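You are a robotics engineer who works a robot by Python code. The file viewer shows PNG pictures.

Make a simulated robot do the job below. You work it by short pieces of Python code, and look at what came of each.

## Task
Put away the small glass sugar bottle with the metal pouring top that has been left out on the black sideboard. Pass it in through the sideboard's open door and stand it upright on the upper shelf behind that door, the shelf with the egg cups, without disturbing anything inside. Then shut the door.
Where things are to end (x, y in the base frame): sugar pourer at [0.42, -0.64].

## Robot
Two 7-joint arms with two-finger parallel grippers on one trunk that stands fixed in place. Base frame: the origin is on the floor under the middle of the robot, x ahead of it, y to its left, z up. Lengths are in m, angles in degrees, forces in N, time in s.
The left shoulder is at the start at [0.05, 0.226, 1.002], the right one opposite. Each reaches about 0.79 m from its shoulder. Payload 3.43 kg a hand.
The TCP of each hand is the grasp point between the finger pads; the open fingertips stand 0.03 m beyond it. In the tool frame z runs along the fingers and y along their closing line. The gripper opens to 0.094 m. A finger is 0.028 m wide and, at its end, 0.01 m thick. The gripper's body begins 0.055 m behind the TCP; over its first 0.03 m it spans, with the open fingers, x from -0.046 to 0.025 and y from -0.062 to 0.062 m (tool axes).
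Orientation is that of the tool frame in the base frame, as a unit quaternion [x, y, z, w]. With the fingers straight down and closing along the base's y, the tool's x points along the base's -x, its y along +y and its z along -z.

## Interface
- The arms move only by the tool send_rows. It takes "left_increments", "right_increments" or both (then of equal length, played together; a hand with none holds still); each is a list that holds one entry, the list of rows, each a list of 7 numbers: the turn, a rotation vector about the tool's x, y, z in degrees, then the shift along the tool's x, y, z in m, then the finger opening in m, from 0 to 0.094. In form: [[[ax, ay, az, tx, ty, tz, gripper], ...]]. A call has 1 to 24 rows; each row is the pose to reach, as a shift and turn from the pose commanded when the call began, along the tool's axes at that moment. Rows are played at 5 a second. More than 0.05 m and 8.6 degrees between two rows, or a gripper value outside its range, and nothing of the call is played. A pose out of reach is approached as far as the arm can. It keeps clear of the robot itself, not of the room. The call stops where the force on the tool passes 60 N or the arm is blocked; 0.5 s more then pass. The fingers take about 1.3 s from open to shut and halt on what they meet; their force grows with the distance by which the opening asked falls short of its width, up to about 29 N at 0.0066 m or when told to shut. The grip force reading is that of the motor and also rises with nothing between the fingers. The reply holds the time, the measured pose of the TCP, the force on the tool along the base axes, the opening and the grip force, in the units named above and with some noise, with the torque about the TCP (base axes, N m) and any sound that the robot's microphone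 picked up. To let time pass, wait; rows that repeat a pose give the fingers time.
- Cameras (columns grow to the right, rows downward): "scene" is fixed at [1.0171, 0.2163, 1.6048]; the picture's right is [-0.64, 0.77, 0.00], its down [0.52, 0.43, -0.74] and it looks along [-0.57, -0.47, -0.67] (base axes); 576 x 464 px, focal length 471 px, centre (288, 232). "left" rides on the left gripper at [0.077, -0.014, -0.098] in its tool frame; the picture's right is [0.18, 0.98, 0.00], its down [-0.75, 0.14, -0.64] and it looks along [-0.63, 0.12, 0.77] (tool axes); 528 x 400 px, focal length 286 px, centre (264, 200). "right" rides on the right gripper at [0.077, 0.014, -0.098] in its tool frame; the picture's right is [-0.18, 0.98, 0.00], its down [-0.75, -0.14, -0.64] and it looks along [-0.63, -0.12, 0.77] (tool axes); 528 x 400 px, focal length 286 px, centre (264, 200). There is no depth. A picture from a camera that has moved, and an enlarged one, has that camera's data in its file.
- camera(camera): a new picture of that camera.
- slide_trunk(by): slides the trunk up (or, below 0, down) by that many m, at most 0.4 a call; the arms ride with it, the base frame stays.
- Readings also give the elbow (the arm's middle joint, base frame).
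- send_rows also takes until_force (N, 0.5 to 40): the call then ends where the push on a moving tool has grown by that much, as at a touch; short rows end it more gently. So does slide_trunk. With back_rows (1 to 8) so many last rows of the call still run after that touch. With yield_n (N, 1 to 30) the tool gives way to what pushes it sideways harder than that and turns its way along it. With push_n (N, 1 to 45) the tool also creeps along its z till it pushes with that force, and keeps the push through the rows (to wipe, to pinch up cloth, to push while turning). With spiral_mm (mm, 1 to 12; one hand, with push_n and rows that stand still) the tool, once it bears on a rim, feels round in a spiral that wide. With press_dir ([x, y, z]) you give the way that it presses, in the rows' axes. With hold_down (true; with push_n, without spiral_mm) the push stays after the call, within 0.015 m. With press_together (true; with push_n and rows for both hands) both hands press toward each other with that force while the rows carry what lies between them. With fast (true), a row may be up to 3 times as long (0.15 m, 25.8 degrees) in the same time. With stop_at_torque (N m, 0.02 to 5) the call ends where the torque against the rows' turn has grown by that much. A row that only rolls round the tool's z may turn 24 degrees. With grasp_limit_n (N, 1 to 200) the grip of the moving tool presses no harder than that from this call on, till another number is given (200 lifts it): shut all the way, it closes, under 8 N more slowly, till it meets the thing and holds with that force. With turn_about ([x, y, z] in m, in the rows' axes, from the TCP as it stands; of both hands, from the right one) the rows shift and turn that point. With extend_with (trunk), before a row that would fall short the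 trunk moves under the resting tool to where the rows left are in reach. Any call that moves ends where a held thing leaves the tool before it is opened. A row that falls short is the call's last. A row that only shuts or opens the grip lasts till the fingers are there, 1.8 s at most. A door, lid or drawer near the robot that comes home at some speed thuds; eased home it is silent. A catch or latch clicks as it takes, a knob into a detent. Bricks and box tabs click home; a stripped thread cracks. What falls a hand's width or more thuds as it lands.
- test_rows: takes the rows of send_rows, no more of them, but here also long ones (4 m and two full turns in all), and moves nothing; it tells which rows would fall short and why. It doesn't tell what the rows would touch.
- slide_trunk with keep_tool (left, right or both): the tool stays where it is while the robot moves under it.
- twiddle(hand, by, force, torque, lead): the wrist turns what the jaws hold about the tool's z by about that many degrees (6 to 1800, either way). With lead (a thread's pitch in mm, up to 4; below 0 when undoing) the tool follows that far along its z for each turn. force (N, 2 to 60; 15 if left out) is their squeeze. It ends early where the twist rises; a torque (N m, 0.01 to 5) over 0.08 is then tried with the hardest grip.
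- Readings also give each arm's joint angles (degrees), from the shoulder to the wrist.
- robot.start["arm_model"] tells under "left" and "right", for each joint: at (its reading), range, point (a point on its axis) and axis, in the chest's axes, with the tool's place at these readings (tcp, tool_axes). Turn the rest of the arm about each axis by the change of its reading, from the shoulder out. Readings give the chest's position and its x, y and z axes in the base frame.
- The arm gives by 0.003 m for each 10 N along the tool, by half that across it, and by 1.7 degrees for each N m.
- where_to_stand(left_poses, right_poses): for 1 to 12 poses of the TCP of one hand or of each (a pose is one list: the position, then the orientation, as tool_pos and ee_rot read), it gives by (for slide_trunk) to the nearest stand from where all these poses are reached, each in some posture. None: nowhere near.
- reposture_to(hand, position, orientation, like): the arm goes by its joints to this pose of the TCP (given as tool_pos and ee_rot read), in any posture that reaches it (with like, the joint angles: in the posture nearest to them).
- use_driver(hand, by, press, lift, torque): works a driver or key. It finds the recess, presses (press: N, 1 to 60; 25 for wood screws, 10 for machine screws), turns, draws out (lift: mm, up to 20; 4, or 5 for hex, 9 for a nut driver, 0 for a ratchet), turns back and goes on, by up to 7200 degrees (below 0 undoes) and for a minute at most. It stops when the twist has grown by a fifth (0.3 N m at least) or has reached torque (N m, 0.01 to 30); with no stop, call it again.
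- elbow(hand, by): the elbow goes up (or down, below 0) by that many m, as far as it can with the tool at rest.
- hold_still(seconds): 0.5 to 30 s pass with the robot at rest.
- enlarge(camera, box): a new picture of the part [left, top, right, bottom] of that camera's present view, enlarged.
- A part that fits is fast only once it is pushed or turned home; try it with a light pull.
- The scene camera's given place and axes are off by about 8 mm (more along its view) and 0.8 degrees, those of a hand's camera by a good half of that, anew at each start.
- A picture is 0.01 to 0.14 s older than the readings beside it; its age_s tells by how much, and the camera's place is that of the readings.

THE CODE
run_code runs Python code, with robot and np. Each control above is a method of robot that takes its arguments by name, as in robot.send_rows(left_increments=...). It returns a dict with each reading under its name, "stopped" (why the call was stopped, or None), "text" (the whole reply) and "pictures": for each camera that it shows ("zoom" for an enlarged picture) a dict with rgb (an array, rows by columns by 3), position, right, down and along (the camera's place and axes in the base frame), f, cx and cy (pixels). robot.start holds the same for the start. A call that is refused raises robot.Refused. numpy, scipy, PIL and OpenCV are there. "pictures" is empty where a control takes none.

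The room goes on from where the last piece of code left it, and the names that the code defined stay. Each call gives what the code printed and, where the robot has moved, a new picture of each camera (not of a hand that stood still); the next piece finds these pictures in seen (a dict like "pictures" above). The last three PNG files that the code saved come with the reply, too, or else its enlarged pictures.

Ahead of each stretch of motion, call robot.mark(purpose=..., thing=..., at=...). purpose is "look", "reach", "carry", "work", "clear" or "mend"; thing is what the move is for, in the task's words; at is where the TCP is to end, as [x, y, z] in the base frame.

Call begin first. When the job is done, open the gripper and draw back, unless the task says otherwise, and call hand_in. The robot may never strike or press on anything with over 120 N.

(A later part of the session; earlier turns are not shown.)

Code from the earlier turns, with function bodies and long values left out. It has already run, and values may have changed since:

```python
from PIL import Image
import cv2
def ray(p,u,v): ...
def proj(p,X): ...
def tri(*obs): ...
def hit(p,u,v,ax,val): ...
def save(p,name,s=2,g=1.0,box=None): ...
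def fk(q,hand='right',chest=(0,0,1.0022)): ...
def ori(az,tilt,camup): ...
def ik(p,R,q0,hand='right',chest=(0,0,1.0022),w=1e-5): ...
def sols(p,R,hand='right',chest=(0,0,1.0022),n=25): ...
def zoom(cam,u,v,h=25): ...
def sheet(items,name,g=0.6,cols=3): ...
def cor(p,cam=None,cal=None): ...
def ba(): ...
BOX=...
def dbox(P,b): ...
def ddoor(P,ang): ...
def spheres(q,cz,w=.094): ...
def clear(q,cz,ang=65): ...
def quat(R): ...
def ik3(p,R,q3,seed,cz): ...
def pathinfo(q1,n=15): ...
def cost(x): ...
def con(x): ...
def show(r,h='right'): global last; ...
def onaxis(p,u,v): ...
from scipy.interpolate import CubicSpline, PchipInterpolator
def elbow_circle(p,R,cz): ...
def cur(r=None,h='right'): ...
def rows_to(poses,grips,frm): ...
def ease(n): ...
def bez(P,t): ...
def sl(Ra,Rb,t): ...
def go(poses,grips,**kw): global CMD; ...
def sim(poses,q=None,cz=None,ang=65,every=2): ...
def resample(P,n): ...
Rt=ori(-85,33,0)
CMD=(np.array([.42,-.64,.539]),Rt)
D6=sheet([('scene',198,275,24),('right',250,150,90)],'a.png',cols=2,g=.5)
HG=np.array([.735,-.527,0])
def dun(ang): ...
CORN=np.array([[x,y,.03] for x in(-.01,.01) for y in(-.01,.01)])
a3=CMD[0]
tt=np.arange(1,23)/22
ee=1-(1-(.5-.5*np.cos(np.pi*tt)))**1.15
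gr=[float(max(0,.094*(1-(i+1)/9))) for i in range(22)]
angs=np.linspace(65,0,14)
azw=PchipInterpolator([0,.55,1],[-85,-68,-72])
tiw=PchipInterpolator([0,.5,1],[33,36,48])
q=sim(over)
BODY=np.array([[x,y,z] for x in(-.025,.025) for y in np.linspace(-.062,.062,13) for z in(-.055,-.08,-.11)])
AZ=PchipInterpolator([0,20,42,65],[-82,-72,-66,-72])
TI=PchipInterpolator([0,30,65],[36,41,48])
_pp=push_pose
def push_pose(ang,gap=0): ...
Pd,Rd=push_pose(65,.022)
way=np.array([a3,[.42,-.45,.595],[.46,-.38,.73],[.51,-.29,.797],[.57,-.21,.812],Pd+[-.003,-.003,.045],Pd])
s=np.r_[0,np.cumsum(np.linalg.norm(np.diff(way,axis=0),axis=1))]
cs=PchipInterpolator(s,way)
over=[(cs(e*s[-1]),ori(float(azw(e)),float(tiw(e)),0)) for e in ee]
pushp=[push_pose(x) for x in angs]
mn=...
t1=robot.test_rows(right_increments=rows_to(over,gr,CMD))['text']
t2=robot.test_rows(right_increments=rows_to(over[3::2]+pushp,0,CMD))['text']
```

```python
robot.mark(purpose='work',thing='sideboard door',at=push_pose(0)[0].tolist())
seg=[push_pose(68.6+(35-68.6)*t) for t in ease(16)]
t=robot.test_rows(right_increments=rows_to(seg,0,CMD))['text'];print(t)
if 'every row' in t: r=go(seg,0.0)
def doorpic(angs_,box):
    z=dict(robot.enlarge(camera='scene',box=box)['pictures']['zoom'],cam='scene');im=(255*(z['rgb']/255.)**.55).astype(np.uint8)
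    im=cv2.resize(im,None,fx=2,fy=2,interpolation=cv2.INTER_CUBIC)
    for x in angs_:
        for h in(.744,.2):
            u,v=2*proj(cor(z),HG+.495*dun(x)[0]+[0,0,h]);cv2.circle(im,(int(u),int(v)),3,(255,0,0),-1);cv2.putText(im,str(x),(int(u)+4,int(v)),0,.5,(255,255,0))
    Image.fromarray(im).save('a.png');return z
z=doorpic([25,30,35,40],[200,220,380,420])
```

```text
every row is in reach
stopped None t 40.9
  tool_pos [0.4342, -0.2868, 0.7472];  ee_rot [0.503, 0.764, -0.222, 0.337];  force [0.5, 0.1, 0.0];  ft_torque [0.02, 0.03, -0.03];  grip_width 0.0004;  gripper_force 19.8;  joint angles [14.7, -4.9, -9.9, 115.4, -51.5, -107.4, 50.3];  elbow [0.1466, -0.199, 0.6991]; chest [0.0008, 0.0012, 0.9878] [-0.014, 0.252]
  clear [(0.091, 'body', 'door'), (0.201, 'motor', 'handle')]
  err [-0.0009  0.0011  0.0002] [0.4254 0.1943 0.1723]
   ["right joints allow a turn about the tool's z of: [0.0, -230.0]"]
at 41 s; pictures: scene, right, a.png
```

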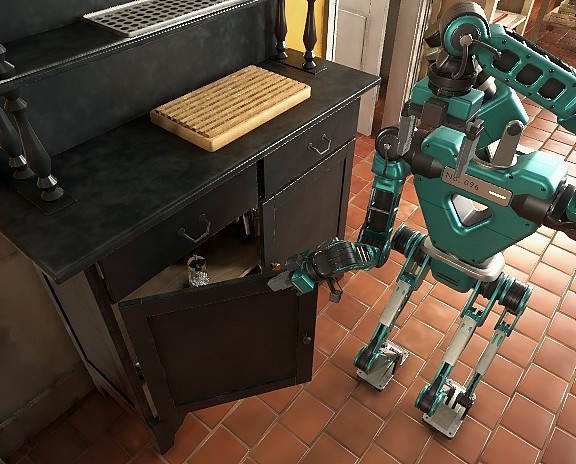

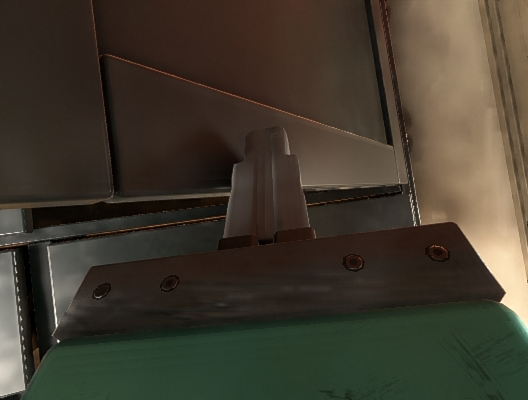

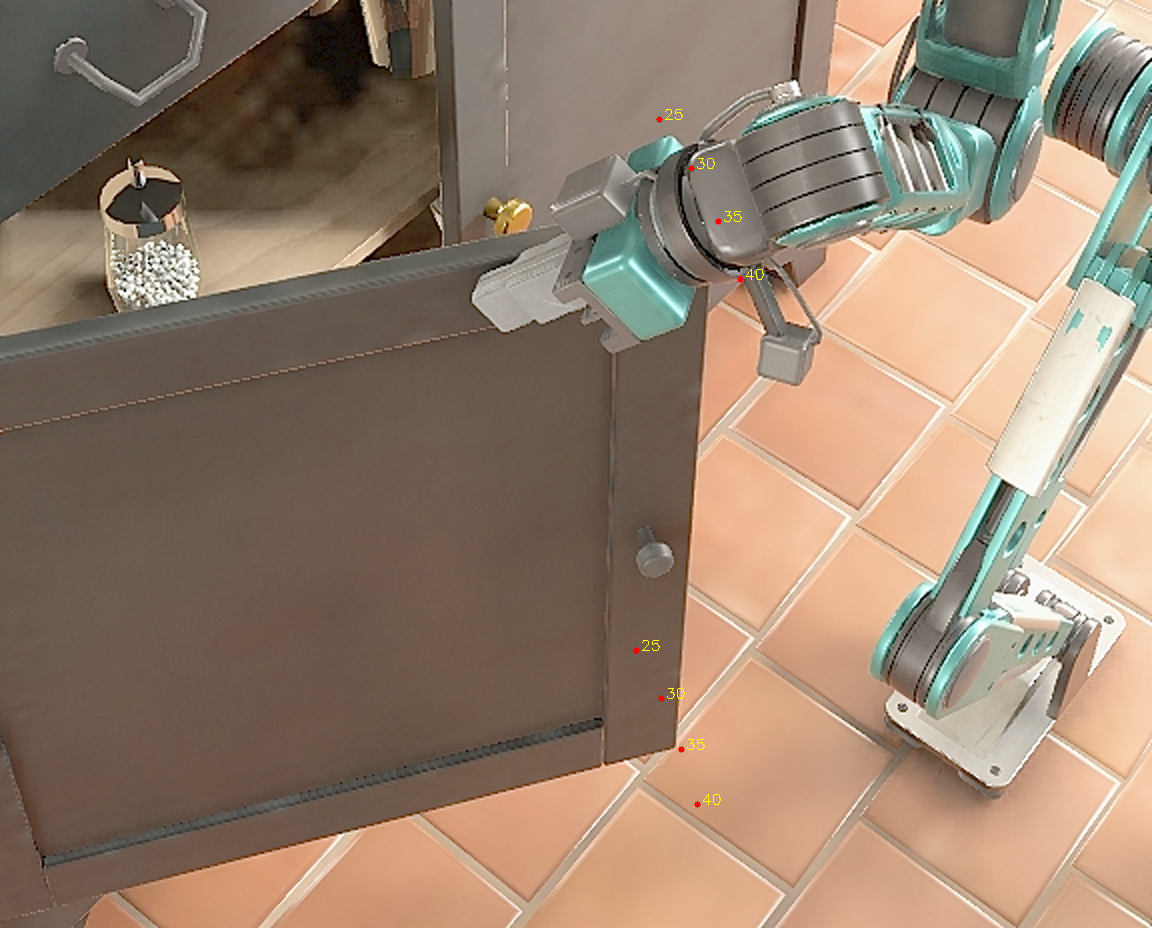

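```python
seg=[push_pose(35+(3-35)*t) for t in ease(14)]
fin=[push_pose(x) for x in np.linspace(3,-.9,14)[1:]]
sim(seg+fin,ang=0,every=4)
t=robot.test_rows(right_increments=rows_to(seg+fin[::2],0,CMD))['text'];print(t)
if 'every row' in t:
    r=go(seg,0.0)
    if not r['stopped'] and np.linalg.norm(r['right_force'])<8:
        r=go(fin,0.0,until_force=8)
z=doorpic([0,2,4],[190,160,330,340])
```

```text
3 [ 0.412 -0.318  0.747] [  11.   -2.   -7.  120.  -51. -107.   50.] 0.0 [ 0.126 -0.212  0.693] (0.18, 'motor', 'handle') tcp 0.175
7 [ 0.372 -0.395  0.746] [   5.    4.    4.  126.  -46. -103.   48.] 0.0 [ 0.094 -0.248  0.687] (0.125, 'motor', 'handle') tcp 0.123
11 [ 0.355 -0.465  0.745] [   4.    9.   14.  124.  -41. -100.   48.] 0.0 [ 0.088 -0.276  0.69 ] (0.069, 'motor', 'drawers') tcp 0.058
15 [ 0.353 -0.479  0.745] [  4.  10.  16. 122. -40. -99.  49.] 0.0 [ 0.089 -0.282  0.691] (0.055, 'motor', 'drawers') tcp 0.044
19 [ 0.352 -0.488  0.745] [  4.  10.  17. 121. -39. -98.  49.] 0.0 [ 0.09  -0.285  0.692] (0.047, 'motor', 'drawers') tcp 0.035
23 [ 0.352 -0.496  0.745] [  4.  11.  18. 121. -39. -98.  49.] 0.0 [ 0.091 -0.289  0.693] (0.04, 'motor', 'drawers') tcp 0.027
26 [ 0.352 -0.502  0.745] [  4.  11.  19. 120. -38. -97.  49.] 0.0 [ 0.092 -0.292  0.693] (0.034, 'motor', 'drawers') tcp 0.021
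every row is in reach
stopped None t 44.1
  tool_pos [0.352, -0.4761, 0.7464];  ee_rot [0.574, 0.685, -0.287, 0.345];  force [0.5, -0.4, -1.4];  ft_torque [0.0, -0.02, -0.01];  grip_width 0.0004;  gripper_force 19.6;  joint angles [5.7, 3.0, 19.4, 123.3, -43.6, -94.7, 42.7];  elbow [0.0993, -0.249, 0.6892]; chest [0.0003, 0.0004, 0.988] [-0.014, 0.252]
  clear [(0.058, 'motor', 'drawers'), (0.064, 'body', 'handle')]
  err [-0.0012 -0.0007  0.0016] [ 0.24   -0.1247  0.3696]
   ["right joints allow a turn about the tool's z of: [20.0, -250.0]", 'heard: click']
stopped stopped in row 11 (right hand): the force on the tool changed by as much as was asked; the commanded pose now lies on the row's line, as far along as the tool got t 46.8
  tool_pos [0.3524, -0.4909, 0.7451];  ee_rot [0.584, 0.673, -0.298, 0.342];  force [0.6, 2.4, 0.3];  ft_torque [-0.02, -0.02, -0.02];  grip_width 0.0004;  gripper_force 19.3;  joint angles [6.7, 4.7, 20.8, 121.0, -43.4, -94.6, 43.7];  elbow [0.1039, -0.257, 0.6884]; chest [0.0004, 0.0005, 0.9873] [-0.015, 0.252]
  clear [(0.044, 'motor', 'drawers'), (0.051, 'body', 'handle')]
  err [0.0008 0.011  0.0005] [0.0273 0.0995 0.0517]
   ["right joints allow a turn about the tool's z of: [20.0, -290.0]", "stopped in row 11 (right hand): the force on the tool changed by as much as was asked; the commanded pose now lies on the row's line, as far along as the tool got"]
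at 47 s; pictures: scene, right, a.png
```

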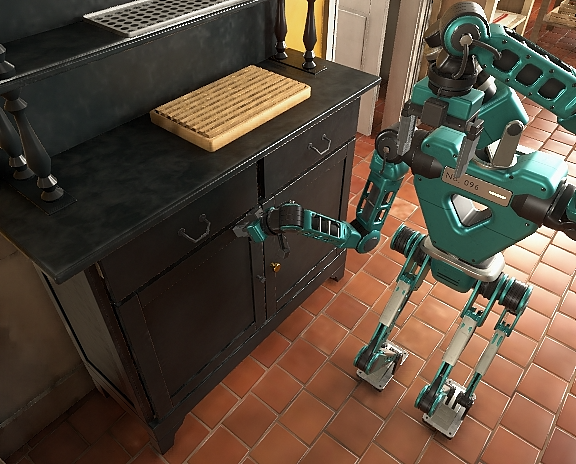

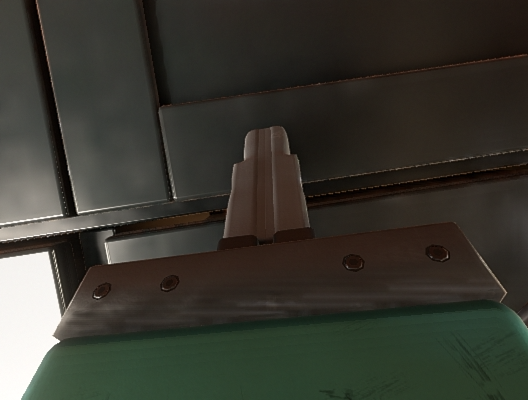

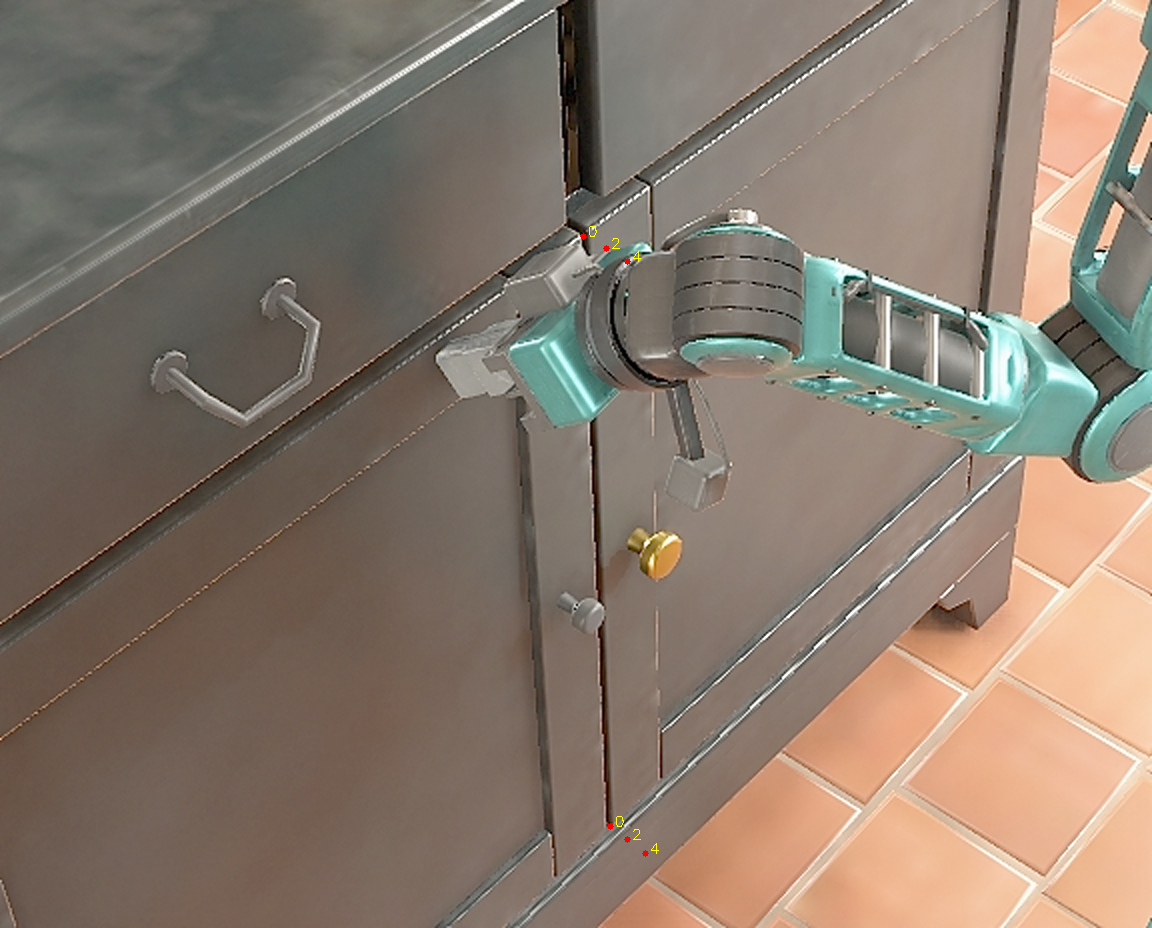

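```python
a4,R4=CMD;F=a4+[.025,.11,-.01]
robot.mark(purpose='clear',thing='sideboard door',at=F.tolist())
back=[(a4+(F-a4)*t,R4) for t in ease(8)];g=[0,0,.02,.04,.06,.08,.094,.094]
t=robot.test_rows(right_increments=rows_to(back,g,CMD))['text'];print(t)
if 'every row' in t: r=go(back,g)
D8=sheet([('scene',262,205,25),('scene',265,310,25),('scene',190,300,110)],'a.png',g=.5)
```

```text
every row is in reach
stopped None t 48.8
  tool_pos [0.3759, -0.3811, 0.7345];  ee_rot [0.583, 0.674, -0.298, 0.343];  force [-0.4, 0.7, -0.2];  ft_torque [-0.01, -0.01, -0.04];  grip_width 0.0941;  gripper_force 0.1;  joint angles [6.9, -2.6, 2.2, 119.6, -57.6, -102.2, 53.6];  elbow [0.1065, -0.2123, 0.6864]; chest [0.0001, -0.0002, 0.9874] [-0.015, 0.252]
  clear [(0.136, 'motor', 'handle'), (0.155, 'motor', 'drawers')]
  err [-0.0015 -0.0002 -0.0006] [-0.072  -0.0038  0.1782]
   ["right joints allow a turn about the tool's z of: [0.0, -230.0]"]
at 49 s; pictures: scene, right, a.png
```

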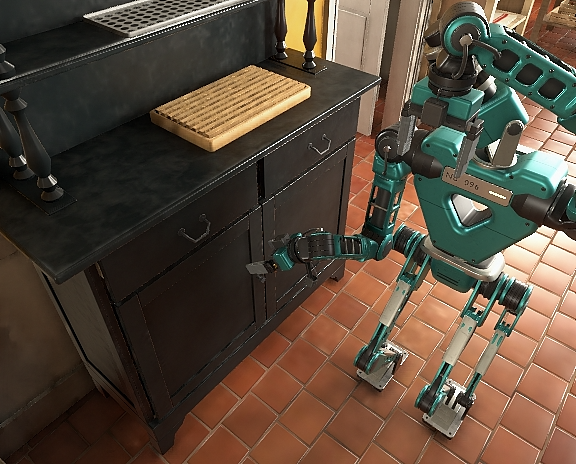

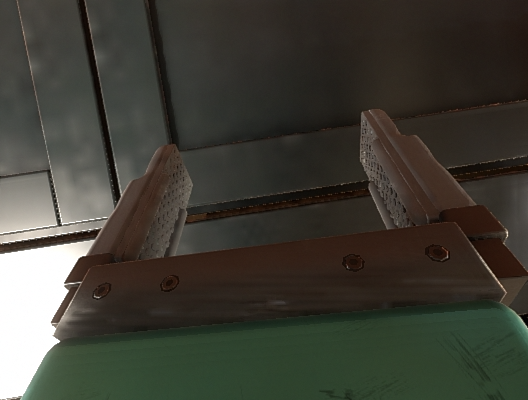

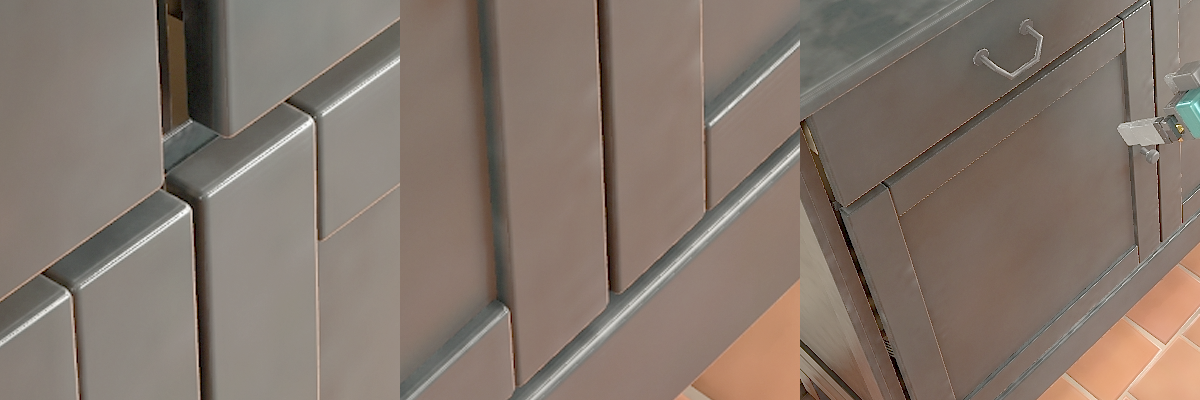

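Request:
hand_in()

```text
Handed in.
```

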